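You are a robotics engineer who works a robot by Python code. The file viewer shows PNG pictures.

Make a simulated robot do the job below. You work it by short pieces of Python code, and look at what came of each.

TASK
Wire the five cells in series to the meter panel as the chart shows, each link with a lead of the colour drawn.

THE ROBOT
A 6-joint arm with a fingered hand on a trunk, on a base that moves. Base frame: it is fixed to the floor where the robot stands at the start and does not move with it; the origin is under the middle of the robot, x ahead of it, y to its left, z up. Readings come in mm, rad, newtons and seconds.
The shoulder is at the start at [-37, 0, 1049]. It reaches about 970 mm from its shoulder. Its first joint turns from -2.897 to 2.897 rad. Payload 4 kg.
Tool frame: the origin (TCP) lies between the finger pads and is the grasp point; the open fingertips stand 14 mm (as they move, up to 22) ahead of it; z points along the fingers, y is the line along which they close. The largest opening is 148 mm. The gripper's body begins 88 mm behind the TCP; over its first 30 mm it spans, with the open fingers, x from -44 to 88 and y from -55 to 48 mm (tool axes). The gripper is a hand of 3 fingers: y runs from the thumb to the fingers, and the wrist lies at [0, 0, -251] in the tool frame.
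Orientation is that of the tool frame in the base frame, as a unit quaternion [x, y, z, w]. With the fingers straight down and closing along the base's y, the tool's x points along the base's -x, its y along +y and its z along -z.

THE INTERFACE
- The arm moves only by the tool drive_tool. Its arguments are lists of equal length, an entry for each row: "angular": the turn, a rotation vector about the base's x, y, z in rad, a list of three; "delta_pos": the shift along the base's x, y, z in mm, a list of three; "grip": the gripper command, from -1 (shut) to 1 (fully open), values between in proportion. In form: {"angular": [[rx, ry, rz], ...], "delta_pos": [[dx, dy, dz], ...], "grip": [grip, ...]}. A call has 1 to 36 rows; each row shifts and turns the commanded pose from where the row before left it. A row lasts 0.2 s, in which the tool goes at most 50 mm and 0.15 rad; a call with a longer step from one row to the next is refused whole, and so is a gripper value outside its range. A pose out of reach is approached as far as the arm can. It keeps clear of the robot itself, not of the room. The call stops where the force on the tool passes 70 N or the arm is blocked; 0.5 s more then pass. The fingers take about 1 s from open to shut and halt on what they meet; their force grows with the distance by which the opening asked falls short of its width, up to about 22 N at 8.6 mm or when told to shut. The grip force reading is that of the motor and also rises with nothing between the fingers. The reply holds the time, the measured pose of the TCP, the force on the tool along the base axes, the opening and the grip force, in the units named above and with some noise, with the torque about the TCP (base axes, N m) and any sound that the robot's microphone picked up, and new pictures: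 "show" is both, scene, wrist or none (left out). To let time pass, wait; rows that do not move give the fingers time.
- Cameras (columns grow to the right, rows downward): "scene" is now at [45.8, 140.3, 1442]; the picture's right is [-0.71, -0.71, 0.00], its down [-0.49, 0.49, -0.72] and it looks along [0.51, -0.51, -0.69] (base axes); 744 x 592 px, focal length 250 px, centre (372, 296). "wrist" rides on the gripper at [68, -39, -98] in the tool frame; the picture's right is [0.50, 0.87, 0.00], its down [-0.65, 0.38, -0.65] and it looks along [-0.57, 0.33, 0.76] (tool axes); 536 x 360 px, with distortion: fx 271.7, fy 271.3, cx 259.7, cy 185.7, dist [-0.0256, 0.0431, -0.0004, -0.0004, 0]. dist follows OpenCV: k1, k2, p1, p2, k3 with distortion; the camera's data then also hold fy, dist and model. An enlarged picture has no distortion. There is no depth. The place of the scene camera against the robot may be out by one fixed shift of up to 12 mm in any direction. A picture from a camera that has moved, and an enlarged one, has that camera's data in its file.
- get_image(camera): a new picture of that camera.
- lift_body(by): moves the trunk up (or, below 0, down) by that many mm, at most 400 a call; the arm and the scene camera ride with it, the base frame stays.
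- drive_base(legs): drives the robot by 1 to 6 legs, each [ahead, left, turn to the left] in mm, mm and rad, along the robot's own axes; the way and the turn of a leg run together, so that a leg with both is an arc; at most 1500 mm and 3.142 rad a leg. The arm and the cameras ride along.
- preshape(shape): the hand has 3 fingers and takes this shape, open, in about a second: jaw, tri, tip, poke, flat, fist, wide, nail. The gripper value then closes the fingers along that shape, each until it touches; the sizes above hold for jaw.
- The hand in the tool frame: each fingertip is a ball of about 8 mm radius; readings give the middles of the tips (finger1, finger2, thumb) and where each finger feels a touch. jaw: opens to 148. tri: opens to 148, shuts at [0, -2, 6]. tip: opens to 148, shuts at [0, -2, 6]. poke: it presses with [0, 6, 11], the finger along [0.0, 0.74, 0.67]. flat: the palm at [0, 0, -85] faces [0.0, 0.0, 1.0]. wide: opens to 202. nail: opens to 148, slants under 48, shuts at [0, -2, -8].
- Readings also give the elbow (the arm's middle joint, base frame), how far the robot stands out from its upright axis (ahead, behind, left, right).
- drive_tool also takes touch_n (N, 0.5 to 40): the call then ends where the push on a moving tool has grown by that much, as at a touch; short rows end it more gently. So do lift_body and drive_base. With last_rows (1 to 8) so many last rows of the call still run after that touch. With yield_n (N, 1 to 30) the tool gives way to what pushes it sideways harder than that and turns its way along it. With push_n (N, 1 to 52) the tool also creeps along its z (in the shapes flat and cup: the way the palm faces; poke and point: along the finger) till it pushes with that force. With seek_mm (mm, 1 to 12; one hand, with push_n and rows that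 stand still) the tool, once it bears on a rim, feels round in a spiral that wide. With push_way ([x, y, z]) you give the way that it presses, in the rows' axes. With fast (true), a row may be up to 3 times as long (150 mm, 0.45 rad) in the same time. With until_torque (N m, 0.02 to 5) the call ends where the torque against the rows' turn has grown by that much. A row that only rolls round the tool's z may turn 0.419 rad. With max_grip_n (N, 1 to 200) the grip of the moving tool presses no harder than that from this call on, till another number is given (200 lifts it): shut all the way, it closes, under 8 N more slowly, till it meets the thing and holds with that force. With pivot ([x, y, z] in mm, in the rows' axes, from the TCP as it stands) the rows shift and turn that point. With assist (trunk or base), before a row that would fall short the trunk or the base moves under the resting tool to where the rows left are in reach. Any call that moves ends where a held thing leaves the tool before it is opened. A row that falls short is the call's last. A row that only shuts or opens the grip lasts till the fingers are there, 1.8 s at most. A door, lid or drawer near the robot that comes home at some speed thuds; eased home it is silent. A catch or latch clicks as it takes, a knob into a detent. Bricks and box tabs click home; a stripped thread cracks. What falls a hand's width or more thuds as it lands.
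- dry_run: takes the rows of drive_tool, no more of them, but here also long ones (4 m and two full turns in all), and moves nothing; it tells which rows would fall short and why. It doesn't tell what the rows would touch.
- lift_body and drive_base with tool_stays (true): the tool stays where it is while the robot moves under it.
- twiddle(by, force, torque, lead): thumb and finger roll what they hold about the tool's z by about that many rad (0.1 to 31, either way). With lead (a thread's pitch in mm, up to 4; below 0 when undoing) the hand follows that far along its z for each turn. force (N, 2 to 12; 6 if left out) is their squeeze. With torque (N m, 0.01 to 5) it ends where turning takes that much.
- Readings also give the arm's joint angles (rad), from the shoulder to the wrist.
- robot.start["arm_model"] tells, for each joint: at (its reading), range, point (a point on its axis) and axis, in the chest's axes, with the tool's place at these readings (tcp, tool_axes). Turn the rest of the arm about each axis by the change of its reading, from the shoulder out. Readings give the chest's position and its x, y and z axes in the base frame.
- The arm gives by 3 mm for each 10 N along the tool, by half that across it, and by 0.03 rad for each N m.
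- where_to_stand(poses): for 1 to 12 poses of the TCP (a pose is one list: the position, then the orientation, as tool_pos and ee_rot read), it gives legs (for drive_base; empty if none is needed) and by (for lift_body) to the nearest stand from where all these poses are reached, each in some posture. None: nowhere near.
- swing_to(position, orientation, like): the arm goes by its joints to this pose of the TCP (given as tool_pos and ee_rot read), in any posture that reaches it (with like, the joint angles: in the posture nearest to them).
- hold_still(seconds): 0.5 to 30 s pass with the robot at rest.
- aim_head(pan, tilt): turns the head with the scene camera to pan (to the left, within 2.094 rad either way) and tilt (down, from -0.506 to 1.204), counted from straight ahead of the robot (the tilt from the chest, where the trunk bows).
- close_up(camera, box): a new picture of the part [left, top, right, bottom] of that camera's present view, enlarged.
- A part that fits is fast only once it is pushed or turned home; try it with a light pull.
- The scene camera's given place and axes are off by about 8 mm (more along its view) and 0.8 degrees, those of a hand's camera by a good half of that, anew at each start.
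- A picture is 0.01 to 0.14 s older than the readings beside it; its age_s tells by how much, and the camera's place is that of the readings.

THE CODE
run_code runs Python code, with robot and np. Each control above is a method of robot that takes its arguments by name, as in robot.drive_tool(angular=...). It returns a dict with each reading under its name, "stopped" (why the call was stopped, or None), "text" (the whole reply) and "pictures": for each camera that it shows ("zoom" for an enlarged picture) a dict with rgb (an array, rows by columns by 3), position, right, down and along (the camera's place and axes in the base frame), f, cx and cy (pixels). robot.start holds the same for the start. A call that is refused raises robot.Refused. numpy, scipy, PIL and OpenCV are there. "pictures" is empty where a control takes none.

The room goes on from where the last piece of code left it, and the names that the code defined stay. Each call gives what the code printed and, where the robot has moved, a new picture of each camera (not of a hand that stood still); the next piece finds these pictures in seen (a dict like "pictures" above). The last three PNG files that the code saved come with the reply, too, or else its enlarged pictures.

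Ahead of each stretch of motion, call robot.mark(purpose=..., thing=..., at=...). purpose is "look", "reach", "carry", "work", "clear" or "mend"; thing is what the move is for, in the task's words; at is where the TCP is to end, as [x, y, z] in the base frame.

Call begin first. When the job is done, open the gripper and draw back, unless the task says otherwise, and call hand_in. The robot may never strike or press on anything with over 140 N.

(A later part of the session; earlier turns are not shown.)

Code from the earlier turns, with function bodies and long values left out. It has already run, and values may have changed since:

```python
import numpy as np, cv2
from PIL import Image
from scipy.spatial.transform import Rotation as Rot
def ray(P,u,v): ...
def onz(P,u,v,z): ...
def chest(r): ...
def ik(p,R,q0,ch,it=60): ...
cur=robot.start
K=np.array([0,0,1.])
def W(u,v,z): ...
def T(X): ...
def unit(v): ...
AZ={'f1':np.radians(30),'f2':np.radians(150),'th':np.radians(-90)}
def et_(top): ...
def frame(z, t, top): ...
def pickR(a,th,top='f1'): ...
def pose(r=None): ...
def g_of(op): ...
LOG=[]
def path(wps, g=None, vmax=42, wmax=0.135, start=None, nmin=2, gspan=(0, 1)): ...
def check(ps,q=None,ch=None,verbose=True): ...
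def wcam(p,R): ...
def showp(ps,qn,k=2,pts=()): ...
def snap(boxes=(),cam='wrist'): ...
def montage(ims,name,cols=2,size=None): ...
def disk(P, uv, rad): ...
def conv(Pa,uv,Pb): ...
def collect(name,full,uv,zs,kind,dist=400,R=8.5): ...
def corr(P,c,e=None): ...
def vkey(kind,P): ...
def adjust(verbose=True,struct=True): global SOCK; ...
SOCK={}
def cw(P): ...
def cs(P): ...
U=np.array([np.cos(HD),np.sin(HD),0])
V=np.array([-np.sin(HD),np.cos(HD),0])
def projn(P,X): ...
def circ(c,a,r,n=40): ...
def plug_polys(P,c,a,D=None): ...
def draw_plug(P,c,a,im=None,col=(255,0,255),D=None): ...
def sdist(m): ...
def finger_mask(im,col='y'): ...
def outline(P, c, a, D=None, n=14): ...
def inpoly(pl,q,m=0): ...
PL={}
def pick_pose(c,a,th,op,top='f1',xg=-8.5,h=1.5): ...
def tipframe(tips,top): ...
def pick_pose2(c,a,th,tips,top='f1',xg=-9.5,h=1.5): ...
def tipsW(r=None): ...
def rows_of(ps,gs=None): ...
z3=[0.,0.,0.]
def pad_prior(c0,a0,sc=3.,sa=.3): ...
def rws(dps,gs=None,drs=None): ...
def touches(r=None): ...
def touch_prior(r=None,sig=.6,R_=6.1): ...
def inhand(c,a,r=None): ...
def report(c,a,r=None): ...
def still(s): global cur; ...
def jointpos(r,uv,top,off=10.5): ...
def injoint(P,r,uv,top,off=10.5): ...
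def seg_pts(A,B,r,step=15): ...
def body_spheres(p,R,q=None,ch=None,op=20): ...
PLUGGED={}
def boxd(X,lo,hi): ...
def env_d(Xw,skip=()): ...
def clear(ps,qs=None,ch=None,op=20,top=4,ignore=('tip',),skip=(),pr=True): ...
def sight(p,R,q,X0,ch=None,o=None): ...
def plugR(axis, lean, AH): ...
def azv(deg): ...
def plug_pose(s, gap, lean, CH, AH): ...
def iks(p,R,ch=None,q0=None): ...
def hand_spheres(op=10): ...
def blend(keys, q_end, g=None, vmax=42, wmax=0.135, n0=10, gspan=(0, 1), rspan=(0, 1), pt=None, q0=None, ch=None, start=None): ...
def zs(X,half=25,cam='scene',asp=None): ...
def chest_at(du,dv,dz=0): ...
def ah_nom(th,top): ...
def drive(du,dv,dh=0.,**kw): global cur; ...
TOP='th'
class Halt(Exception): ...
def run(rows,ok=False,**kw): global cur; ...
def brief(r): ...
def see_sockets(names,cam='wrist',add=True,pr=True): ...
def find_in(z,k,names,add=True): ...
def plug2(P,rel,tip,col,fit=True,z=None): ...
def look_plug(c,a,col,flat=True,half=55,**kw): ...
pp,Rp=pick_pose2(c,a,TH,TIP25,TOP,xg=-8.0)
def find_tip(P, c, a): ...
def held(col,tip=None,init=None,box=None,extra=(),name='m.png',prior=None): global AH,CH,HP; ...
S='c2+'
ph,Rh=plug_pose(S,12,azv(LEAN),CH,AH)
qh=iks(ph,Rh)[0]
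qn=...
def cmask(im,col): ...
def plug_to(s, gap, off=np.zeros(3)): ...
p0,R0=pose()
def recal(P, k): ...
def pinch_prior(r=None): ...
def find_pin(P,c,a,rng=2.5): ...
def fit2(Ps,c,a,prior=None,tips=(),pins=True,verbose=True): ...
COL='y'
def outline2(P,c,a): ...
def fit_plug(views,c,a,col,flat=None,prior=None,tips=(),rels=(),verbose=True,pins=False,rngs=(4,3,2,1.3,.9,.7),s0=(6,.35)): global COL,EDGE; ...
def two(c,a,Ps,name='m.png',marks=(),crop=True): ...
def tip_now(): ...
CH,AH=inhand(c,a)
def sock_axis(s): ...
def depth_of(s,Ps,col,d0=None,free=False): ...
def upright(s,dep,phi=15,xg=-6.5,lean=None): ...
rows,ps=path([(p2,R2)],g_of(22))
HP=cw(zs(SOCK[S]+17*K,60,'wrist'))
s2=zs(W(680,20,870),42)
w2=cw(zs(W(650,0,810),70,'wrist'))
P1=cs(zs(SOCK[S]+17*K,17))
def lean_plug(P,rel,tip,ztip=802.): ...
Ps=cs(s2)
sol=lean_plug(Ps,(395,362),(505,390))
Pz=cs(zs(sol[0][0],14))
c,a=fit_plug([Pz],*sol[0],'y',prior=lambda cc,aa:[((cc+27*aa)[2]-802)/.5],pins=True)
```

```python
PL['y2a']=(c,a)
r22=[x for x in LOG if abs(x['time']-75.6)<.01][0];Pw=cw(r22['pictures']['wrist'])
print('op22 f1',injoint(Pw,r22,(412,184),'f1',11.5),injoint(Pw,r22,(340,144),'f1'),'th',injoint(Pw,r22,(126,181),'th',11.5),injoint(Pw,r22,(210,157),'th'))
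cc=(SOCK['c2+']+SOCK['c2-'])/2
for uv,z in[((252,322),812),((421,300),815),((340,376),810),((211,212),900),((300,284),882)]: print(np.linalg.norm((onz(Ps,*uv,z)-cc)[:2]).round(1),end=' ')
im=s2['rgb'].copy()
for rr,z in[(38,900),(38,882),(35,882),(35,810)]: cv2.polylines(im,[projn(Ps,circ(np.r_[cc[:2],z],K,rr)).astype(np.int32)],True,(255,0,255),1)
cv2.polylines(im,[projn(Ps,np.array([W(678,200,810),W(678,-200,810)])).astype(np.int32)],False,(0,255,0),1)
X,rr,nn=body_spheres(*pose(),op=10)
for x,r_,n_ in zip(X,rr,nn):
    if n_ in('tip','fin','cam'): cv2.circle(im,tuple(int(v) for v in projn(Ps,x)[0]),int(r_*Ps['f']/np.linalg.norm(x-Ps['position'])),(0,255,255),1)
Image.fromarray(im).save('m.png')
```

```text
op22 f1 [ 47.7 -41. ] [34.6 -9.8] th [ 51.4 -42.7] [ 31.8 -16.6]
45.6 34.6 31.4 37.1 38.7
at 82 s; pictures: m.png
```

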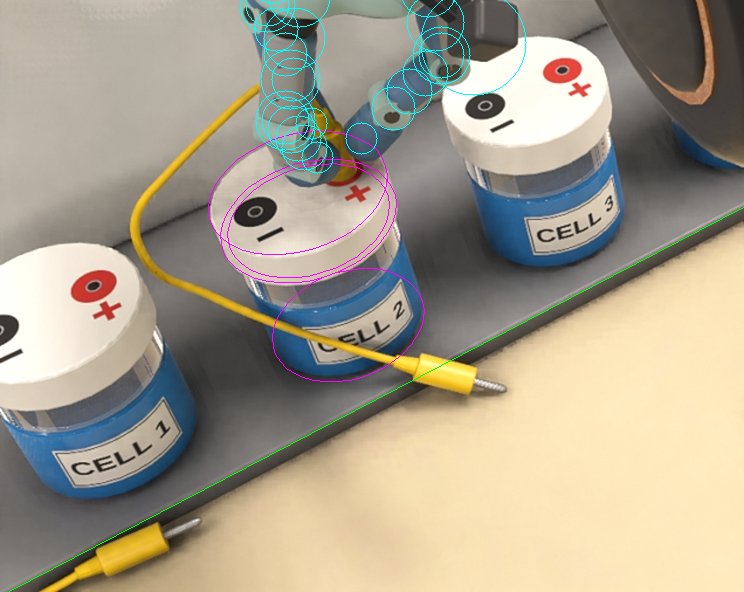

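```python
from functools import lru_cache
@lru_cache(None)
def hand_spheres(op=10):
    S_=[];x=op/148
    for t in AZ:
        e=et_(t);k=np.array([0,0,1.])
        J=[e*(9+74*x)+6*k,e*(23+57*x)-12*k,e*(45+23*x)-41*k,e*33-95*k]
        S_+=[(J[0],8.,'tip')]+[(X,r,'fin') for X,r in seg_pts(J[1],J[2],10.5,10)+seg_pts(J[2],J[3],12.5)]
    for an in np.radians(np.arange(0,360,30)): S_+=[(np.array([36*np.cos(an),36*np.sin(an)-3,z]),14,'palm') for z in(-102,-125)]
    S_+=[(X,r,'wrist') for X,r in seg_pts(np.array([0,0,-140.]),np.array([0,0,-200.]),48,20)]
    S_+=[(np.array([74,-42.5,-107.]),21,'cam'),(np.array([62,-36,-135.]),14,'cam')]
    return np.array([s[0] for s in S_]),np.array([s[1] for s in S_]),[s[2] for s in S_]
def env_d(Xw,skip=()):
    X=np.c_[Xw@U,Xw@V,Xw[:,2]];D={}
    D['table']=boxd(X,np.array([398,-802,0]),np.array([900,238,800]))
    D['tray']=boxd(X,np.array([678,-376,800]),np.array([880,207,810]))
    D['panel']=boxd(X,np.array([843.5,-380,800]),np.array([880,207,1188]))
    n=unit([-1,0,.32]);D['chart']=np.where((X[:,1]<-330)&(X[:,2]<1140),np.hypot(np.maximum((X-[708,0,800])@n,0),np.maximum(X[:,1]+396,0)),999)
    for i in range(5):
        cc=T((SOCK['c%d+'%(i+1)]+SOCK['c%d-'%(i+1)])/2);rr=np.hypot(X[:,0]-cc[0],X[:,1]-cc[1])
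        D['cell%d'%(i+1)]=np.minimum(np.hypot(np.maximum(rr-37.3,0),np.maximum(np.abs(X[:,2]-891)-9,0)),np.hypot(np.maximum(rr-34.5,0),np.maximum(X[:,2]-900,0)))
    for s in PLUGGED:
        if s in skip: continue
        o=T(SOCK[s]);ax=np.array([0,0,1.]) if s[0]=='c' else np.array([-1.,0,0]);t=np.clip((X-o)@ax,0,30)
        D['plug '+s]=np.linalg.norm(X-o-np.outer(t,ax),axis=1)-6.5
    return D
def grasp_pose(c,a,phi,roll,top,xg=-8.,under=0.,twist=0.,ref=K):
    # roll 0: the hand above the plug (toward ref); the lower fingers shut on the line 'under' mm below its axis
    up=unit(ref-(ref@a)*a);up=Rot.from_rotvec(a*np.radians(roll)).apply(up);ph=np.radians(phi)
    z=a*np.cos(ph)-up*np.sin(ph);t=a*np.sin(ph)+up*np.cos(ph);t=Rot.from_rotvec(z*np.radians(twist)).apply(t)
    R=frame(z,t,top);return c+xg*a-under*up-R@(np.array([0,0,5.5])-7.3*et_(top)),R
def minclear(p,R,op,skip=()):
    X,r,n=hand_spheres(op);D=env_d(X@R.T+p,skip);k=min(D,key=lambda k:(D[k]-r).min());j=np.argmin(D[k]-r);return round(float((D[k]-r)[j]),1),k,n[j]
c,a=PL['y2a']
for phi in(45,55,65,75):
    for top in('th','f1'):
        print(phi,top,[(ro,)+max((minclear(*grasp_pose(c,a,phi,ro,top,xg),20),xg) for xg in(-8,))[0] for ro in(15,30,45,60)])
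print(T(grasp_pose(c,a,55,30,'th')[1][:,2]))
```

```text
45 th [(15, -12.5, 'cell2', 'fin'), (30, -12.5, 'cell2', 'fin'), (45, -12.4, 'cell2', 'fin'), (60, -5.5, 'cell2', 'fin')]
45 f1 [(15, -12.5, 'cell2', 'fin'), (30, -12.5, 'cell2', 'fin'), (45, -12.4, 'cell2', 'fin'), (60, -5.5, 'cell2', 'fin')]
55 th [(15, -12.5, 'cell2', 'fin'), (30, -12.5, 'cell2', 'fin'), (45, -6.9, 'cell2', 'fin'), (60, -1.8, 'tray', 'tip')]
55 f1 [(15, -12.5, 'cell2', 'fin'), (30, -12.5, 'cell2', 'fin'), (45, -6.9, 'cell2', 'fin'), (60, -1.8, 'tray', 'tip')]
65 th [(15, -11.7, 'cell2', 'fin'), (30, -7.2, 'cell2', 'fin'), (45, 0.5, 'table', 'tip'), (60, -3.4, 'table', 'cam')]
65 f1 [(15, -11.7, 'cell2', 'fin'), (30, -7.2, 'cell2', 'fin'), (45, 0.5, 'table', 'tip'), (60, -1.7, 'tray', 'tip')]
75 th [(15, -3.8, 'cell2', 'fin'), (30, 1.0, 'cell2', 'fin'), (45, 0.8, 'table', 'tip'), (60, -14.2, 'table', 'cam')]
75 f1 [(15, -3.8, 'cell2', 'fin'), (30, 1.0, 'cell2', 'fin'), (45, 0.8, 'table', 'tip'), (60, -1.6, 'tray', 'tip')]
[ 0.2 -0.4 -0.9]
at 82 s; pictures: none, as the robot has not moved
```

```python
def best_grasp(c,a,phis=(50,55,60,65),rolls=range(-90,91,5),tops=('th','f1'),xgs=(-6,-8,-10),unders=(0,2),op=20,n=2,ref=K,cap=6):
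    out=[]
    for phi in phis:
        for top in tops:
            L=[]
            for ro in rolls:
                for xg in xgs:
                    for un in unders:
                        m=minclear(*grasp_pose(c,a,phi,ro,top,xg,un,ref=ref),op);L.append((min(m[0],cap)+.2*un-.004*abs(ro),m,ro,xg,un))
            L.sort(key=lambda x:-x[0]);print(phi,top,[x[1:] for x in L[:n]]);out.append(L[0])
    return out
best_grasp(c,a,rolls=range(35,75,3))
for top in('th','f1'):
    p,R=grasp_pose(c,a,58,53,top,-6)
    for q in iks(p,R):
        with np.printoptions(precision=2): print(top,q,T(R[:,2]),'sight',sight(p,R,q,c,o=Ps['position']),clear([(p,R)],[q],op=20,pr=False,ignore=()))
print(cur['joint angles'])
```

```text
50 th [((-2.0, 'cell2', 'fin'), 59, -8, 0), ((-2.5, 'tray', 'fin'), 62, -8, 0)]
50 f1 [((-2.0, 'cell2', 'fin'), 59, -8, 0), ((-2.5, 'tray', 'fin'), 62, -8, 0)]
55 th [((-1.4, 'table', 'tip'), 56, -8, 0), ((-1.7, 'table', 'tip'), 59, -8, 0)]
55 f1 [((-1.4, 'table', 'tip'), 56, -8, 0), ((-1.7, 'table', 'tip'), 59, -8, 0)]
60 th [((-0.5, 'table', 'tip'), 50, -8, 0), ((-0.7, 'cell2', 'fin'), 50, -10, 0)]
60 f1 [((-0.5, 'table', 'tip'), 50, -8, 0), ((-0.7, 'cell2', 'fin'), 50, -10, 0)]
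65 th [((0.6, 'table', 'tip'), 44, -8, 0), ((0.5, 'tray', 'tip'), 47, -10, 0)]
65 f1 [((0.6, 'table', 'tip'), 44, -8, 0), ((0.5, 'tray', 'tip'), 47, -10, 0)]
th [-0.2   0.68  0.    1.71  1.81 -0.8  -2.22] [ 0.44 -0.56 -0.7 ] sight (-42, 'arm') [('table', (-2, 'tip', 0)), ('tray', (1, 'tip', 0)), ('cell2', (2, 'fin', 0)), ('plug c2+', (36, 'fin', 0))]
th [-0.2   0.68  0.    1.71 -1.33  0.8   0.93] [ 0.44 -0.56 -0.7 ] sight (-42, 'arm') [('table', (-2, 'tip', 0)), ('tray', (1, 'tip', 0)), ('cell2', (2, 'fin', 0)), ('plug c2+', (36, 'fin', 0))]
f1 [-0.2   0.68  0.    1.71 -1.33  0.8  -1.17] [ 0.44 -0.56 -0.7 ] sight (-42, 'arm') [('table', (-2, 'tip', 0)), ('tray', (1, 'tip', 0)), ('cell2', (2, 'fin', 0)), ('plug c2+', (36, 'fin', 0))]
f1 [-0.2   0.68  0.    1.71  1.81 -0.8   1.97] [ 0.44 -0.56 -0.7 ] sight (-42, 'arm') [('table', (-2, 'tip', 0)), ('tray', (1, 'tip', 0)), ('cell2', (2, 'fin', 0)), ('plug c2+', (36, 'fin', 0))]
[0.187, 0.731, 0.0, 1.014, 0.314, 1.168, -1.443]
at 82 s; pictures: none, as the robot has not moved
```

```python
r=run(rws([2.5*K,2.5*K,z3,z3]),ok=True)
dep=depth_of(S,[cs(zs(SOCK[S]+17*K,17))],'y')[2]
assert dep>15
TOP='f1';pp,Rp=grasp_pose(c,a,56,54,TOP,-8)
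back=unit(-Rp[:,2]*.6+Rp@et_(TOP)*.5+.25*K);print(T(back))
ph=pp+42*back;qh=[q for q in iks(ph,Rp) if q[5]>0][0]
robot.mark(purpose='clear',thing='yellow plug in cell 2 plus',at=[float(x) for x in pose()[0]+35*K])
p0,R0=pose()
r=run(rws([z3,3*K,9*K,12*K],[g_of(24)]*4))
robot.mark(purpose='reach',thing='other plug of the second yellow lead',at=[float(x) for x in pp])
p0,R0=pose()
rows,ps,qn=blend([p0+14*K-14*U-16*V,W(660,-22,960),W(630,-12,905)],qh,g=g_of(21),rspan=(.1,.9));showp(ps,qn,3);m=clear(ps,qn,op=24)
```

```text
t 83.3 | uvz [729.7   7.2 930.3] F [-2.  -1.9 -1.2] w 15.5 gf 20.3 q [0.19, 0.73, 0.0, 1.0, 0.31, 1.18, -1.44] 
    stops so far 1
fit c [728.6   6.5 919.6] a [-0.    -0.002 -1.   ] n [31] cost 1.4 tipsd 0.42 pins 
depth 9.2 (scan 8.5) tilt 0.1
Traceback (most recent call last):
  File "code67", line 4, in <module>
    assert dep>15
           ^^^^^^
AssertionError
at 83 s; pictures: scene, wrist, 227_zoom.png
```

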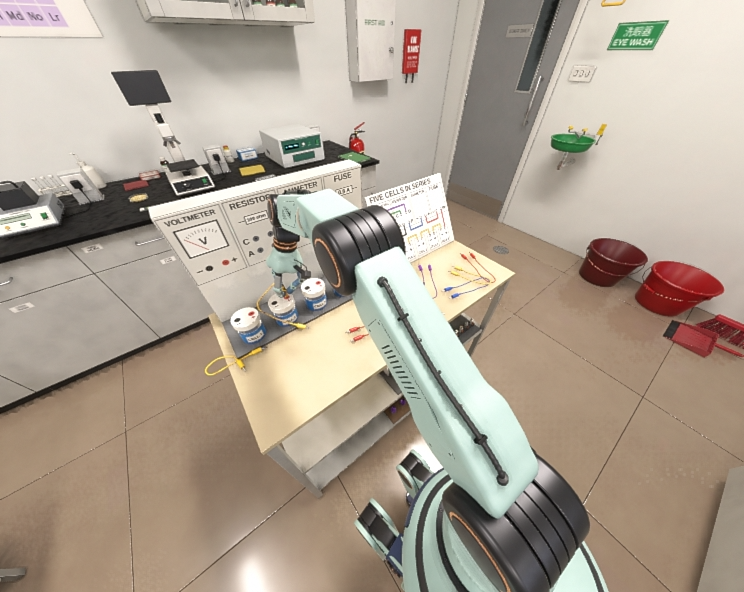

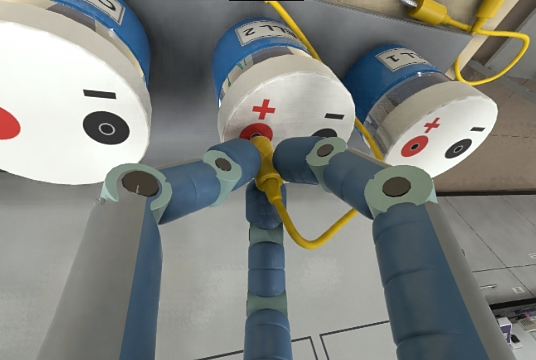

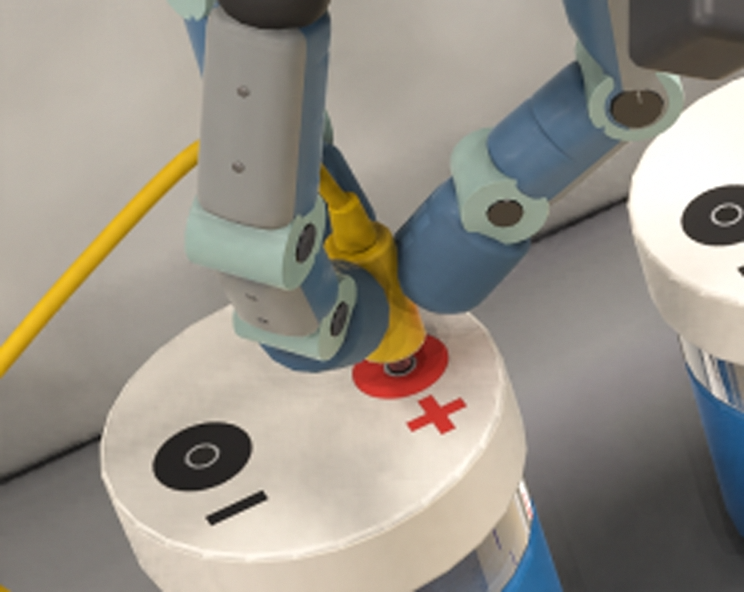

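```python
robot.mark(purpose='work',thing='press the yellow plug home in cell 2 plus',at=[float(x) for x in pose()[0]-8*K])
r=run(rws([-2*K-.7*U-.7*V]+[-2*K]*9),touch_n=17,ok=True)
dep=depth_of(S,[cs(zs(SOCK[S]+17*K,17))],'y')[2]
F0=r['force'][2]
r=run(rws([1.5*K]*14),touch_n=float(max(F0,0)+2.5),ok=True);print(r['force'],r['stopped'])
dep=depth_of(S,[cs(zs(SOCK[S]+17*K,17))],'y')[2]
```

```text
t 86.0 | uvz [729.3   5.1 923. ] F [-2.7 -1.7  4.6] w 16.1 gf 20.3 q [0.19, 0.73, 0.0, 1.03, 0.32, 1.15, -1.45] STOP: stopped in row 10: the force on the tool changed by as much as was asked; the commanded po
    stops so far 1
fit c [728.5   6.7 912.8] a [ 0.013 -0.001 -1.   ] n [35] cost 5.9 tipsd 0.44 pins 
depth 16.0 (scan 15.8) tilt 0.7
t 89.2 | uvz [729.    5.6 940. ] F [ 0.1 -0.5  0.6] w 15.3 gf 20.1 q [0.19, 0.72, 0.0, 0.99, 0.3, 1.21, -1.43] 
    heard pop
    stops so far 1
[0.0, -0.5, 0.6] None
fit c [728.7   7.1 929.5] a [-0.003 -0.017 -1.   ] n [23] cost 4.2 tipsd 0.55 pins 
depth -0.7 (scan 0.0) tilt 1.0
at 89 s; pictures: scene, wrist, 231_zoom.png, 234_zoom.png
```

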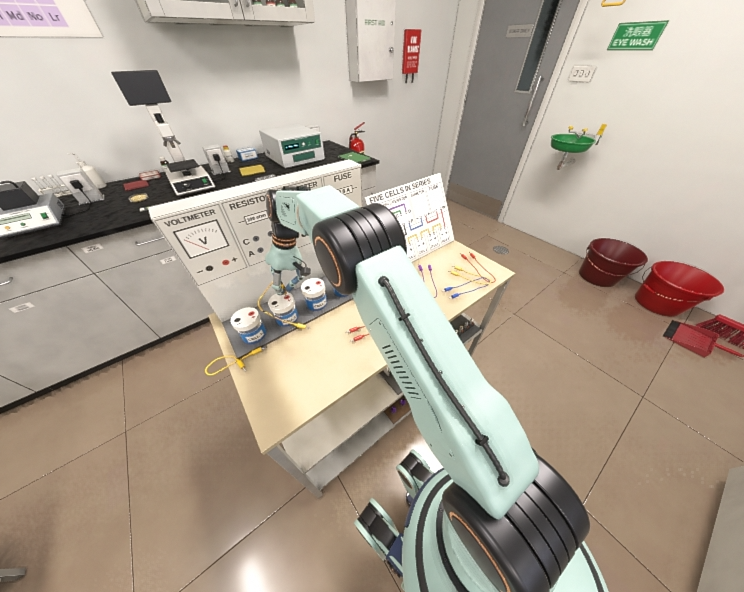

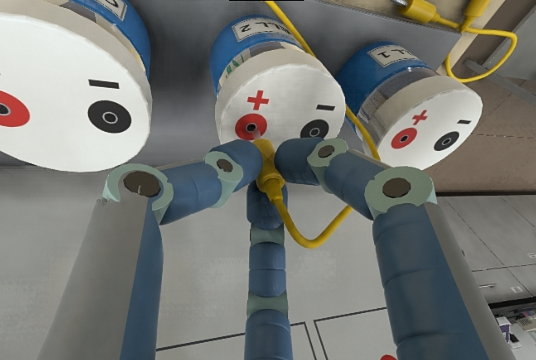

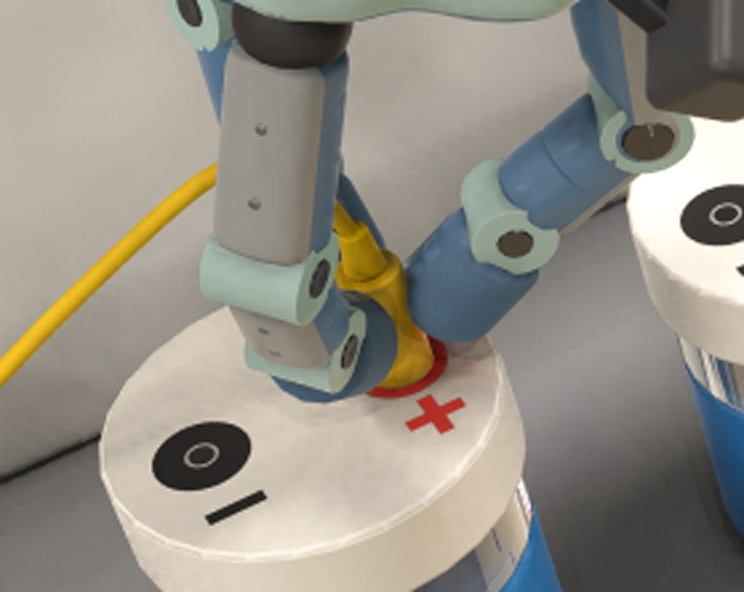

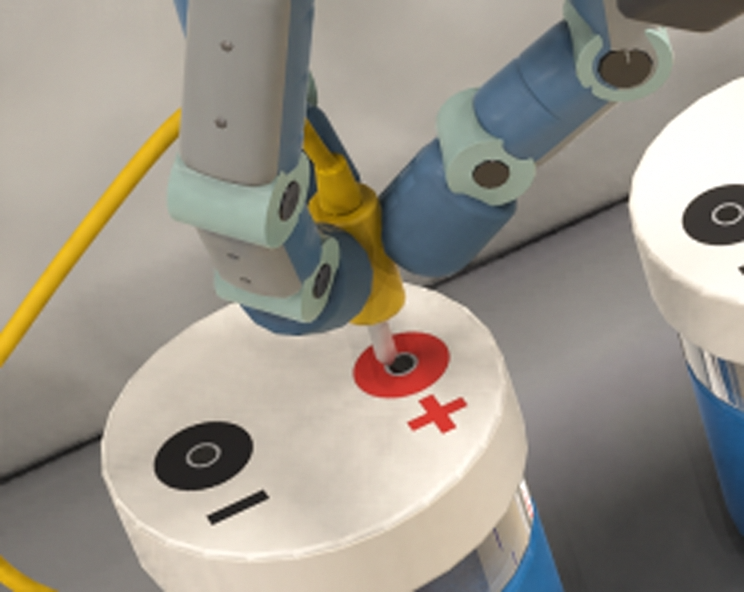

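```python
def measure(s,scene=True,prior=None,pins=True,init=None,show=True):
    global CH,AH,HP,P1
    p,R=pose();c,a=(p+R@CH,R@AH) if init is None else init
    HP=cw(zs(c+5*a,58,'wrist'));Ps=[HP]
    if scene: P1=cs(zs(c+10*a,17));Ps.append(P1)
    c,a=fit_plug(Ps,c,a,COL,prior=prior,pins=pins);report(c,a);CH,AH=inhand(c,a)
    if s: print('tip - socket',T(c+29*a-SOCK[s]),'tilt %.1f'%np.degrees(np.arccos(a@sock_axis(s))))
    if show: two(c,a,Ps,marks=[SOCK[s]] if s else ())
    return c,a
COL='y'
c,a=measure(S,prior=touch_prior(sig=1.),init=(W(728.5,7.5,929.8),-K))
```

```text
fit c [728.5   7.6 929.9] a [ 0.018  0.031 -0.999] n [34, 38] cost 9.6 tipsd 0.21 pins [(0.1, 2.1), (-0.1, 2.8)]
in hand c [ 1.08 -0.93 10.21] a [-0.01 -0.22  0.97] phi 12.9 az -92
    touch x -6.3 r 6.1 ang -126
    touch x -7.8 r 7.0 ang 107
    touch x -3.4 r 7.2 ang 6
tip - socket [0.4 2.1 1.1] tilt 2.1
crop at 169 111
at 89 s; pictures: m.png
```

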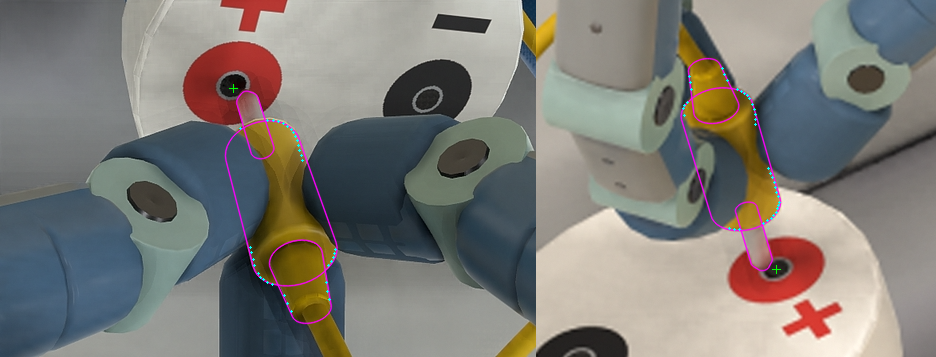

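```python
p1,R1=plug_to(S,1.5)
r=run(rows_of([pose(),(p1,R1),(p1,R1)]));print('tip',T(tip_now()-SOCK[S]))
e=SOCK[S]-tip_now();e[2]=0
assert np.linalg.norm(e)<1.6
r=run(rws([e*.7-1*K]+[-2*K]*2+[z3]),touch_n=3,ok=True);print('tip',T(tip_now()-SOCK[S]))
if r['stopped'] and 'force' in r['stopped']: raise Halt('on the rim')
r=run(rws([-2.5*K]*9),touch_n=13,ok=True);print('tip',T(tip_now()-SOCK[S]))
dep=depth_of(S,[cs(zs(SOCK[S]+17*K,17))],'y')[2]
```

```text
t 89.7 | uvz [729.7   5.4 941.2] F [ 0.6  0.1 -0.4] w 15.3 gf 19.7 q [0.18, 0.73, 0.0, 0.96, 0.27, 1.23, -1.4] 
    stops so far 1
tip [0.7 0.8 2.3]
t 90.7 | uvz [728.4   4.7 936.7] F [-0.6 -0.4  0.1] w 15.4 gf 20.1 q [0.18, 0.73, 0.0, 0.97, 0.27, 1.22, -1.41] 
    stops so far 1
tip [-0.6  0.1 -2.2]
t 93.3 | uvz [729.1   4.7 921.9] F [-0.   0.3  3.3] w 17.3 gf 19.8 q [0.18, 0.74, 0.0, 0.99, 0.27, 1.18, -1.41] STOP: stopped in row 9: the force on the tool changed by as much as was asked; the commanded pos
    heard snap
    stops so far 1
tip [  0.1   0.1 -17. ]
fit c [728.4   6.7 912.5] a [ 0.02   0.006 -1.   ] n [35] cost 4.5 tipsd 0.41 pins 
depth 16.2 (scan 16.0) tilt 1.2
at 93 s; pictures: scene, wrist, 244_zoom.png
```

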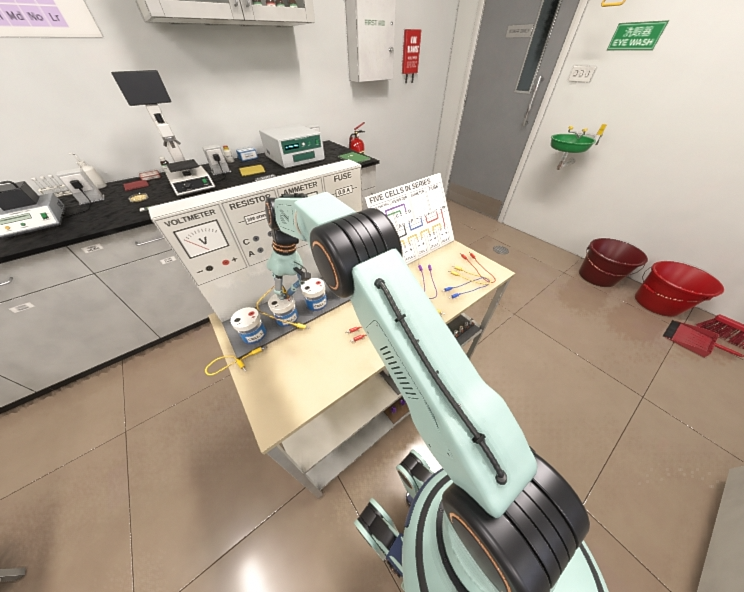

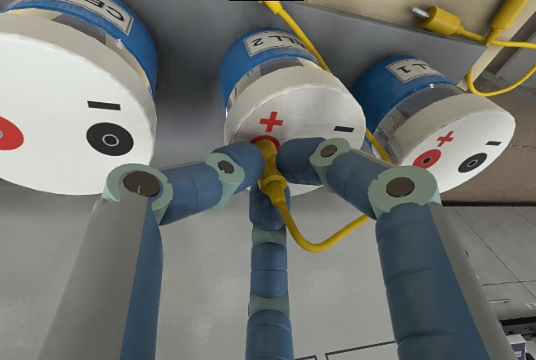

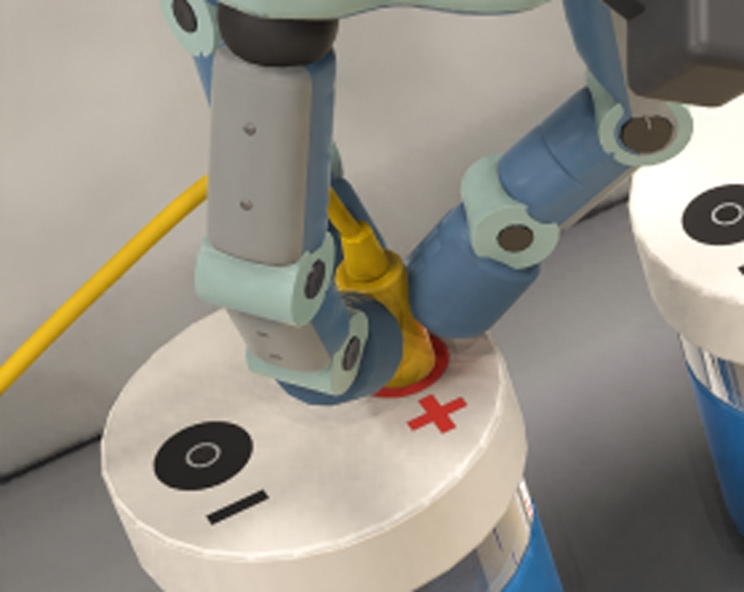

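```python
r=run(rws([z3]*6),push_n=2,push_way=[0,0,1.],ok=True);print(r['force'],'tip',T(tip_now()-SOCK[S]))
dep=depth_of(S,[cs(zs(SOCK[S]+17*K,17))],'y')[2]
```

```text
t 94.7 | uvz [729.3   5.  922.4] F [-0.4 -0.  -2.5] w 16.8 gf 20.1 q [0.18, 0.74, 0.0, 0.99, 0.27, 1.19, -1.41] 
    stops so far 1
[-0.2, -1.1, -1.1] tip [  0.3   0.3 -16.5]
fit c [728.4   6.6 912.8] a [ 0.02   0.003 -1.   ] n [34] cost 3.9 tipsd 0.41 pins 
depth 16.0 (scan 15.2) tilt 1.1
at 95 s; pictures: scene, wrist, 248_zoom.png
```

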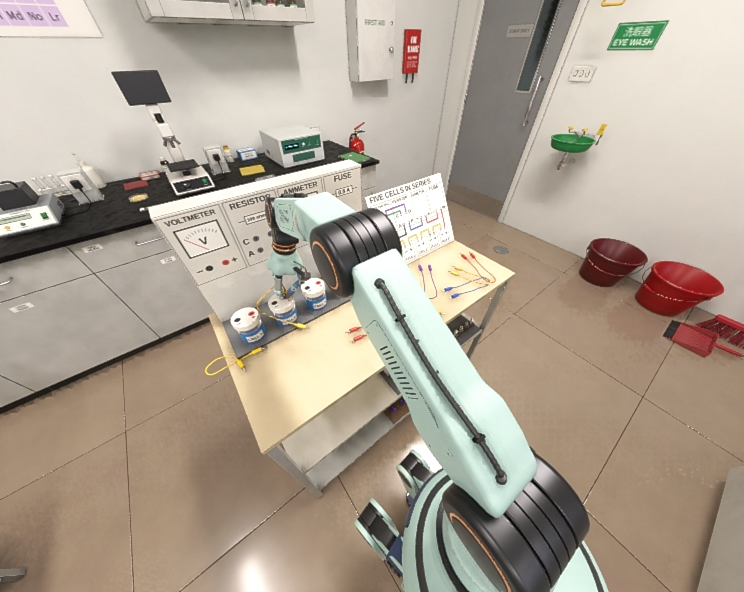

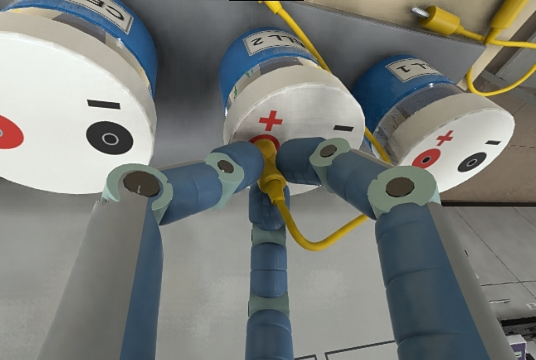

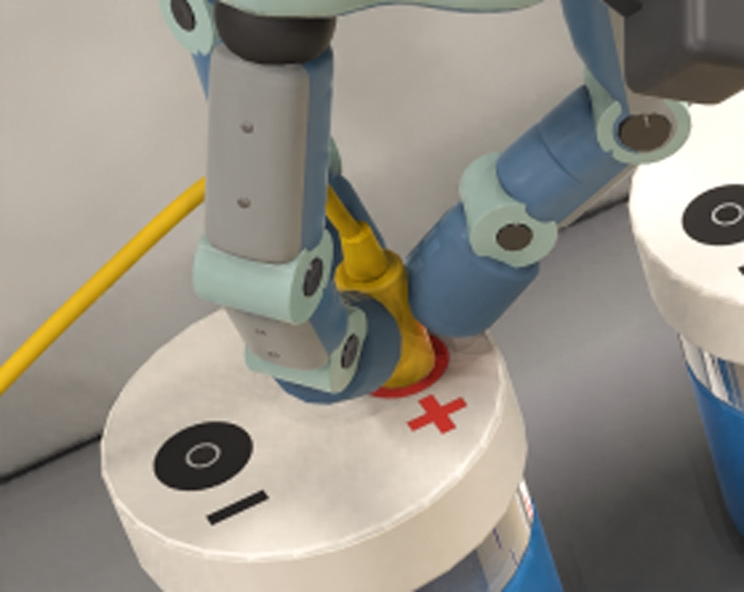

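```python
robot.mark(purpose='clear',thing='yellow plug in cell 2 plus',at=[float(x) for x in pose()[0]+30*K])
Pz=cs(zs(PL['y2a'][0],14))
onpin=lambda cc,aa:np.array([((cc+27*aa)[2]-802)/.5])
c,a=fit_plug([Pz],*PL['y2a'],'y',prior=onpin,pins=True);two(c,a,[Pz]);PL['y2a']=(c,a)
TOP='f1';pp,Rp=grasp_pose(c,a,56,54,TOP,-8)
back=unit(-Rp[:,2]*.6+Rp@et_(TOP)*.5+.25*K);print(T(back))
ph=pp+42*back;qh=[q for q in iks(ph,Rp) if q[5]>0][0]
p0,R0=pose()
rows,ps,qn=blend([p0+24*K-2*U-3*V,p0+38*K-16*U-18*V,W(660,-22,955),W(630,-12,905)],qh,g=g_of(21),rspan=(.15,.9),n0=16);showp(ps,qn,3);m=clear(ps[2:],qn[2:],op=24)
```

```text
fit c [669.1   4.7 814.9] a [-0.498 -0.727 -0.473] n [76] cost 6.9 tipsd 0.70 pins [(-0.0, 1.9)]
crop at 203 126
[-0.7  0.1  0.7]
0 [729.   5. 922.] z [ 0.06  0.22 -0.97] q [ 0.18  0.74  0.    0.99  0.27  1.19 -1.41]
3 [709. -14. 961.] z [ 0.09  0.05 -0.99] q [ 0.14  0.61  0.    1.11  0.09  1.15 -1.39]
6 [667. -21. 957.] z [ 0.09 -0.24 -0.97] q [ 0.02  0.51  0.    1.33 -0.28  1.08 -1.33]
9 [641. -19. 936.] z [ 0.15 -0.46 -0.88] q [-0.09  0.47  0.    1.53 -0.62  1.01 -1.28]
12 [630. -10. 900.] z [ 0.26 -0.58 -0.77] q [-0.18  0.51  0.    1.68 -0.95  0.94 -1.23]
15 [631.   8. 861.] z [ 0.41 -0.6  -0.69] q [-0.24  0.57  0.    1.79 -1.26  0.88 -1.18]
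16 [634.  16. 850.] z [ 0.41 -0.6  -0.69] q [-0.25  0.6   0.    1.77 -1.26  0.88 -1.18]
clear [('plug c2+', (14, 'tip', 0)), ('table', (29, 'fin', 14)), ('cell2', (31, 'fin', 14)), ('tray', (37, 'tip', 14))]
at 95 s; pictures: m.png
```

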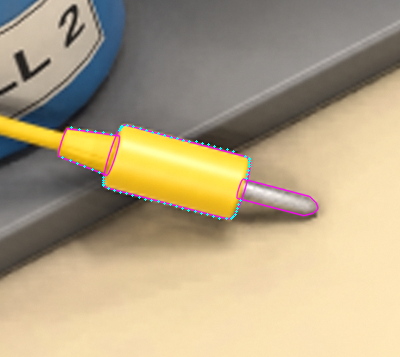

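```python
def cat(*rs): return {k:sum((r[k] for r in rs),[]) for k in rs[0]}
def setg(rows,g): rows['grip']=[float(g)]*len(rows['grip']);return rows
run(rws([z3],[g_of(24)]))
q1=ik(p0+26*K-2*U-3*V,R0,cur['joint angles'],chest(cur))[0]
up=rws([3*K,9*K-U-V,14*K-U-2*V])
rows,ps,qn=blend([p0+38*K-16*U-18*V,W(660,-22,955),W(630,-12,905)],qh,g=g_of(21),rspan=(.05,.9),n0=14,q0=q1)
rows['grip']=[g_of(24 if i<5 else 21) for i in range(len(rows['grip']))]
robot.mark(purpose='reach',thing='other plug of the second yellow lead',at=[float(x) for x in pp])
r=run(cat(up,rows),show='both')
HP=cw(zs(c,60,'wrist'))
c,a=fit_plug([HP,Pz],c,a,'y',prior=onpin,pins=True);two(c,a,[HP,Pz]);print(T(pose()[0]-ph))
```

```text
t 95.5 | uvz [729.3   5.1 922.6] F [-0.3 -0.3 -0.3] w 21.7 gf 0.1 q [0.18, 0.74, 0.0, 0.99, 0.27, 1.19, -1.41] 
    stops so far 1
t 99.7 | uvz [632.6  17.3 848.1] F [-0.2  0.2  0. ] w 20.2 gf 0.0 q [-0.25, 0.6, 0.0, 1.78, -1.26, 0.88, -1.18] 
    stops so far 1
fit c [669.6   4.6 814.3] a [-0.518 -0.725 -0.454] n [23, 76] cost 11.6 tipsd 0.49 pins [(0.1, 2.0), (-0.1, 1.9)]
crop at 203 126
[-1.   1.6 -1.6]
at 100 s; pictures: scene, wrist, m.png
```

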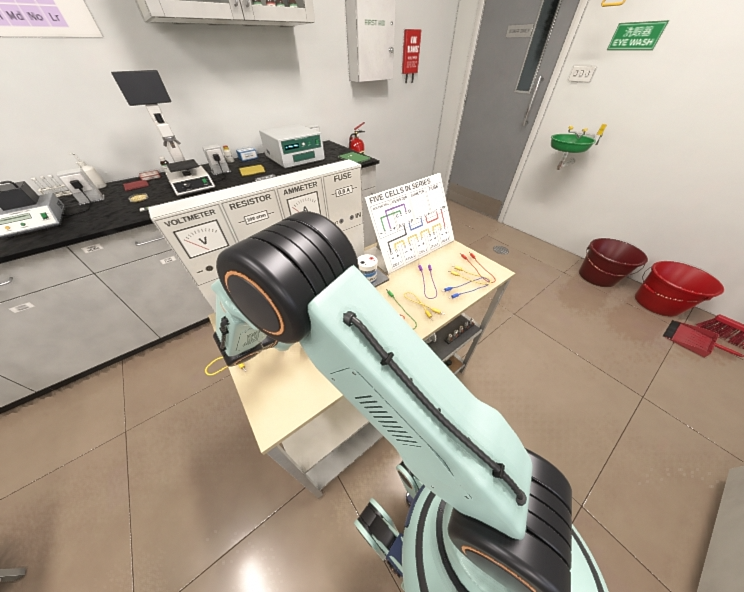

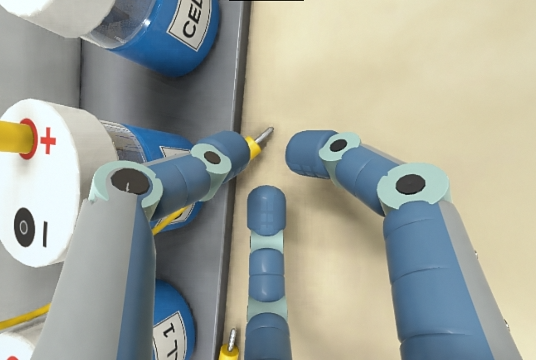

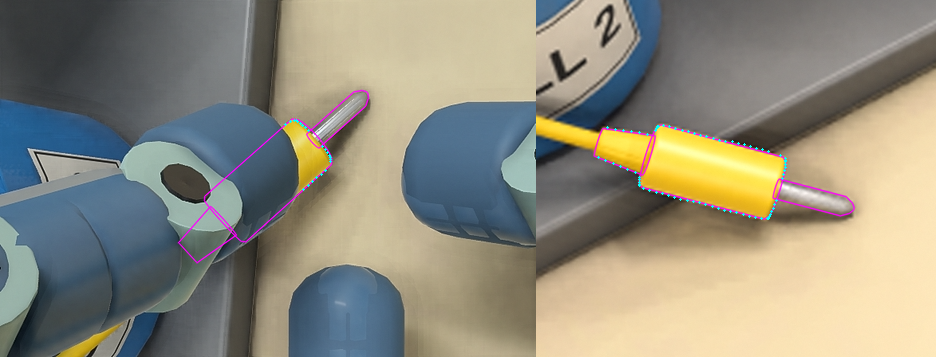

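```python
def up_of(R,a,top): t=R@et_(top);return unit(t-(t@a)*a)
pp,Rp=grasp_pose(c,a,56,53,TOP,-8,under=1.)
upv=up_of(Rp,a,TOP);sv=np.cross(a,upv);sv*=np.sign(sv[2]);pp=pp+1.3*sv
print(T(upv),T(sv),minclear(pp,Rp,21))
rows,ps=path([(pp+17*upv-6*a,Rp),(pp+7*upv-1*a,Rp),(pp,Rp)],vmax=8);clear(ps,op=21,ignore=())
r=run(rows,touch_n=4,ok=True,show='both');touches();print(T(pose()[0]-pp))
HP=cw(zs(c,60,'wrist'))
c,a=fit_plug([HP],c,a,'y',prior=onpin,pins=True);two(c,a,[HP]);report(c,a)
```

```text
[-0.8  0.2  0.5] [ 0.3 -0.6  0.7] (-4.2, 'cell2', 'fin')
clear [('cell2', (-4, 'fin', 8)), ('tray', (-3, 'tip', 8)), ('table', (-2, 'tip', 8)), ('plug c2+', (31, 'fin', 8))]
t 102.5 | uvz [664.4   7.3 826.2] F [-3.   0.  -0.7] w 20.8 gf 0.0 q [-0.21, 0.7, 0.0, 1.64, -1.23, 0.88, -1.26] STOP: stopped in row 8: the force on the tool changed by as much as was asked; the commanded pos
    stops so far 1
   tipsW [array([651.1,  -5.3, 820.8]), array([670.6,  17.3, 811.3]), array([678.5,  -1.6, 834.1])] touchW [None, None, array([692.2,  16.9, 887.8])]
[-1.9 -1.9  4.6]
fit c [672.4  -0.2 814.1] a [-0.521 -0.727 -0.448] n [54] cost 5.2 tipsd 0.61 pins [None]
in hand c [-2.97  0.05 16.03] a [0.72 0.42 0.55] phi 56.5 az 30
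    touch x -55.8 r 54.8 ang 59
at 102 s; pictures: scene, wrist, m.png
```

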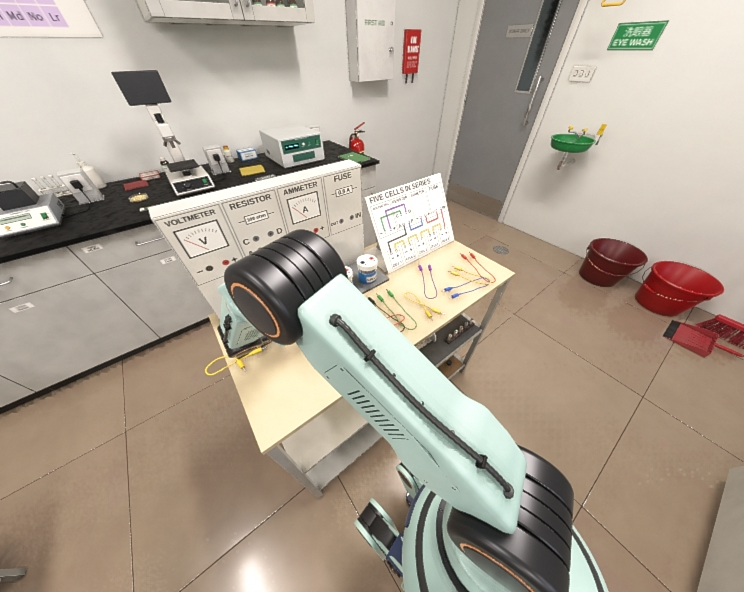

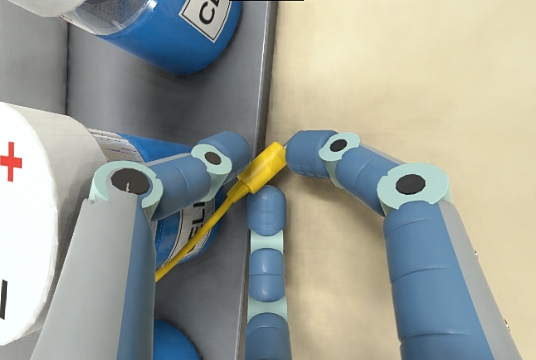

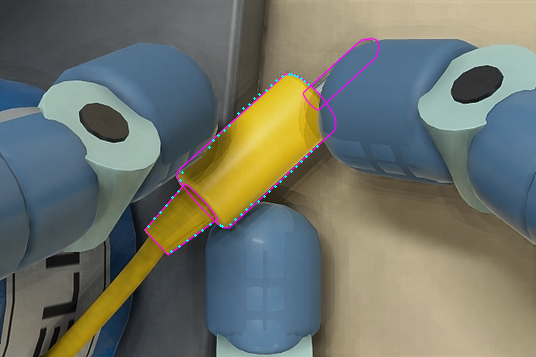

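```python
upv=up_of(pose()[1],a,TOP);sv=np.cross(a,upv);sv*=np.sign(sv[2])
r=run(rws([2*a-1.2*upv,1.5*a-1.8*upv]),touch_n=5,ok=True);touches()
r=run(rws([-1.5*upv,-1.5*upv,z3],[g_of(15),g_of(11),-1]),max_grip_n=8,ok=True,show='both');touches()
c,a=measure(None,scene=False,prior=pinch_prior(),init=(c,a))
```

```text
t 103.2 | uvz [664.2   6.6 824. ] F [-2.2  0.4  1.1] w 22.3 gf 0.1 q [-0.21, 0.71, 0.0, 1.64, -1.24, 0.87, -1.25] 
    stops so far 1
   tipsW [array([651. ,  -6.1, 818.5]), array([670.4,  16.5, 809.1]), array([679.7,  -2.4, 832.4])] touchW [None, array([669.7,  17.9, 802.4]), array([692.2,  16.5, 886.1])]
t 104.1 | uvz [665.4   5.6 823.1] F [-5.3 -0.5  1.8] w 17.4 gf 7.8 q [-0.21, 0.71, 0.0, 1.63, -1.24, 0.87, -1.25] 
    stops so far 1
   tipsW [array([658.3,   0.2, 822. ]), array([666.7,  12.3, 811.9]), array([676.2,  -1.9, 828.3])] touchW [array([663.9,  -4.4, 815.6]), array([671.2,   8.5, 815.3]), array([675. ,   2.9, 825. ])]
fit c [672.   -1.9 814.7] a [-0.29  -0.819 -0.495] n [35] cost 3.5 tipsd 1.50 pins [(-0.0, 2.1)]
in hand c [-1.06 -1.42 13.  ] a [0.64 0.26 0.73] phi 43.3 az 22
    touch x 3.9 r 7.5 ang -9
    touch x -8.6 r 6.0 ang -79
    touch x -9.9 r 6.3 ang 67
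at 104 s; pictures: scene, wrist, m.png
```

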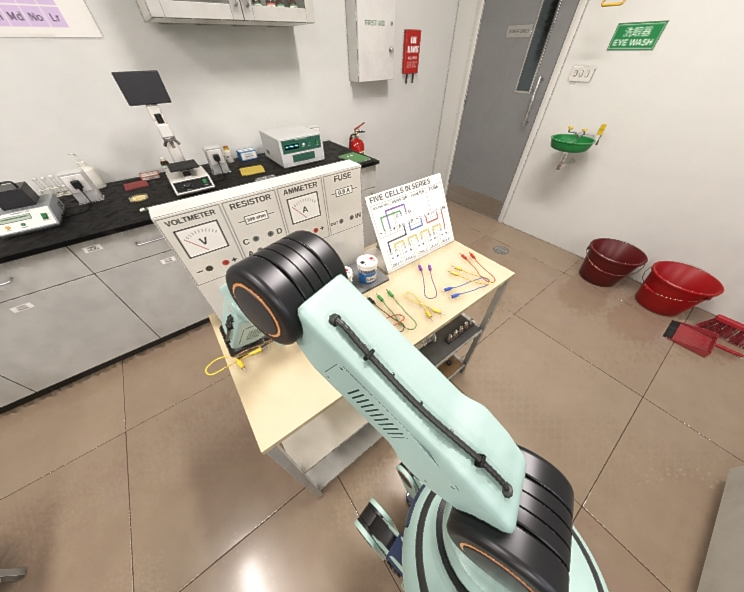

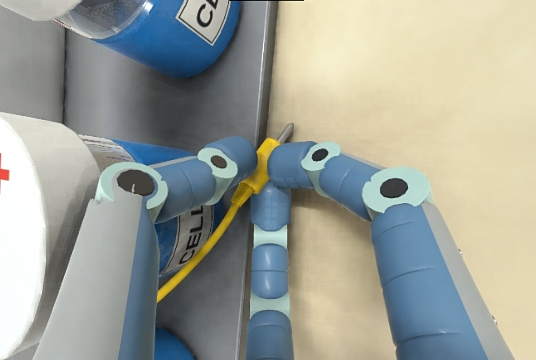

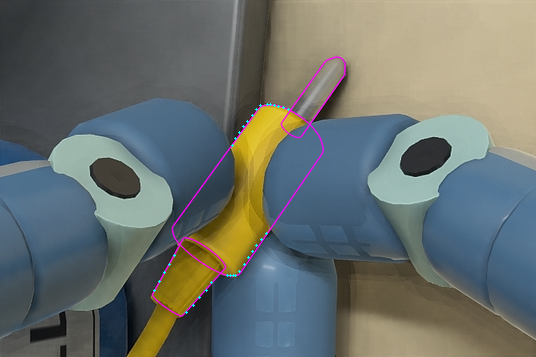

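```python
S='c3-';p0,R0=pose();upv=up_of(R0,a,TOP)
for LEAN in(-125,-145,-165):
    ph,Rh=plug_pose(S,7,azv(LEAN),CH,AH)
    for q in iks(ph,Rh)[:2]:
        with np.printoptions(precision=2): print(LEAN,q,'turn %.2f'%Rot.from_matrix(Rh@R0.T).magnitude(),'sight',sight(ph,Rh,q,SOCK[S]+12*K,o=Pz['position']),clear([(ph-16*K,Rh)],[q],pr=False,top=3,op=10))
LEAN=-135;ph,Rh=plug_pose(S,7,azv(LEAN),CH,AH);qh=iks(ph,Rh)[0]
rows,ps,qn=blend([c+22*upv+6*K,W(640,-15,880),W(650,-40,935),W(695,-57,948)],qh,pt=CH,rspan=(.1,.92),n0=14,vmax=30)
def showc(ps,qn,k=3):
    for i in list(range(0,len(ps)-1,k))+[len(ps)-1]:
        p,R=ps[i]
        with np.printoptions(precision=2): print(i,T(p+R@CH).round(),T(R@AH),np.array(qn[i]))
    tp=np.array([p+R@(CH+29*AH) for p,R in ps]);D=env_d(tp);print('pin clearance',sorted([(round(float(v[1:-3].min())),k) for k,v in D.items()])[:3])
showc(ps,qn);m=clear(ps[1:],qn[1:],op=10)
```

```text
-125 [ 0.47  0.63  0.    1.37 -2.14 -1.01 -0.68] turn 1.25 sight (10, 'tip') [('cell3', (6, 'tip', 0)), ('cell4', (46, 'fin', 0)), ('cell2', (47, 'tip', 0))]
-125 [0.47 0.63 0.   1.37 1.   1.01 2.46] turn 1.25 sight (10, 'tip') [('cell3', (6, 'tip', 0)), ('cell4', (46, 'fin', 0)), ('cell2', (47, 'tip', 0))]
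-145 [ 0.41  0.49  0.    1.63 -1.96 -0.68 -0.59] turn 1.11 sight (6, 'tip') [('cell3', (6, 'tip', 0)), ('cell2', (44, 'tip', 0)), ('plug c2+', (44, 'fin', 0))]
-145 [0.41 0.49 0.   1.63 1.18 0.68 2.56] turn 1.11 sight (6, 'tip') [('cell3', (6, 'tip', 0)), ('cell2', (44, 'tip', 0)), ('plug c2+', (44, 'fin', 0))]
-165 [ 0.32  0.4   0.    1.78 -1.77 -0.35 -0.47] turn 1.05 sight (0, 'tip') [('cell3', (6, 'tip', 0)), ('plug c2+', (38, 'fin', 0)), ('cell2', (43, 'tip', 0))]
-165 [0.32 0.4  0.   1.78 1.37 0.35 2.67] turn 1.05 sight (0, 'tip') [('cell3', (6, 'tip', 0)), ('plug c2+', (38, 'fin', 0)), ('cell2', (43, 'tip', 0))]
0 [672.  -2. 815.] [-0.29 -0.82 -0.49] [-0.21  0.71  0.    1.63 -1.24  0.87 -1.25]
3 [644.  -2. 846.] [-0.19 -0.77 -0.62] [-0.17  0.51  0.    1.88 -1.34  0.66 -1.18]
6 [641. -22. 900.] [-0.04 -0.52 -0.85] [ 0.05  0.28  0.    2.06 -1.57  0.16 -1.  ]
9 [662. -47. 942.] [ 0.04 -0.2  -0.98] [ 0.33  0.27  0.    1.96 -1.84 -0.4  -0.8 ]
12 [721. -64. 941.] [-0.  0. -1.] [ 0.45  0.53  0.    1.54 -2.05 -0.85 -0.63]
13 [729. -64. 936.] [ 0. -0. -1.] [ 0.45  0.55  0.    1.51 -2.05 -0.85 -0.63]
pin clearance [(4, 'table'), (22, 'tray'), (23, 'cell3')]
clear [('cell2', (5, 'fin', 0)), ('tray', (8, 'tip', 0)), ('table', (9, 'fin', 0)), ('cell3', (22, 'tip', 12))]
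at 104 s; pictures: none, as the robot has not moved
```

```python
def upright_from(R,s,dep,phi=15,xg=-6.5,lean=None):
    ax=sock_axis(s);z=R[:,2];l=-unit(z-(z@ax)*ax) if lean is None else unit(lean-(lean@ax)*ax)
    ph_=np.radians(phi);z2=ax*np.cos(ph_)-l*np.sin(ph_);v=np.cross(z,z2);n=np.linalg.norm(v)
    R2=Rot.from_rotvec(v/n*np.arctan2(n,z@z2)).as_matrix()@R
    return SOCK[s]+ax*(dep-29+xg)-R2@np.array([0,0,5.]),R2
for phi in(15,20):
    rr,pss=path([upright_from(Rh,S,9,phi)],start=(ph,Rh));qq=check(pss,qh)
robot.mark(purpose='carry',thing='other plug of the second yellow lead, to cell 3 minus',at=[float(x) for x in ph-23*K])
rows,ps,qn=blend([c+22*upv+6*K,W(640,-15,880),W(650,-40,935),W(695,-57,948)],qh,pt=CH,rspan=(.1,.92),n0=14,vmax=24,wmax=.11)
r=run(rows,show='both');touches()
c,a=measure(S,prior=pinch_prior())
```

```text
rows 6 err 0.0002 step 0.19 qend [ 0.28  0.66  0.    1.15 -2.84 -1.03  0.11] min [ 0.28  0.55  0.    1.15 -2.84 -1.03 -0.63] max [ 0.45  0.66  0.    1.51 -2.05 -0.84  0.11] min|q6| 0.84
rows 6 err 0.0001 step 0.16 qend [ 0.31  0.63  0.    1.23 -2.72 -0.95  0.01] min [ 0.31  0.55  0.    1.23 -2.72 -0.95 -0.63] max [ 0.45  0.63  0.    1.51 -2.05 -0.84  0.01] min|q6| 0.84
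t 108.1 | uvz [723.7 -71.4 940.8] F [ 0.   0.5 -0.4] w 15.3 gf 3.5 q [0.44, 0.57, 0.0, 1.49, -2.07, -0.86, -0.62] 
    stops so far 1
   tipsW [array([720.1, -73.9, 932.5]), array([723.1, -58.2, 942.5]), array([738.2, -76.5, 940.8])] touchW [None, array([728.9, -61.1, 942.4]), array([735.3, -70.8, 941. ])]
fit c [732.4 -65.3 933.3] a [-0.161 -0.095 -0.982] n [36, 17] cost 5.9 tipsd 0.13 pins [(-0.1, 2.5), (-0.0, 1.9)]
in hand c [-1.63 -2.68 12.63] a [0.72 0.35 0.6 ] phi 53.4 az 26
    touch x -8.8 r 6.0 ang -77
    touch x -7.5 r 6.4 ang 62
tip - socket [-0.9 -4.5  4.9] tilt 10.8
crop at 175 93
at 108 s; pictures: scene, wrist, m.png
```

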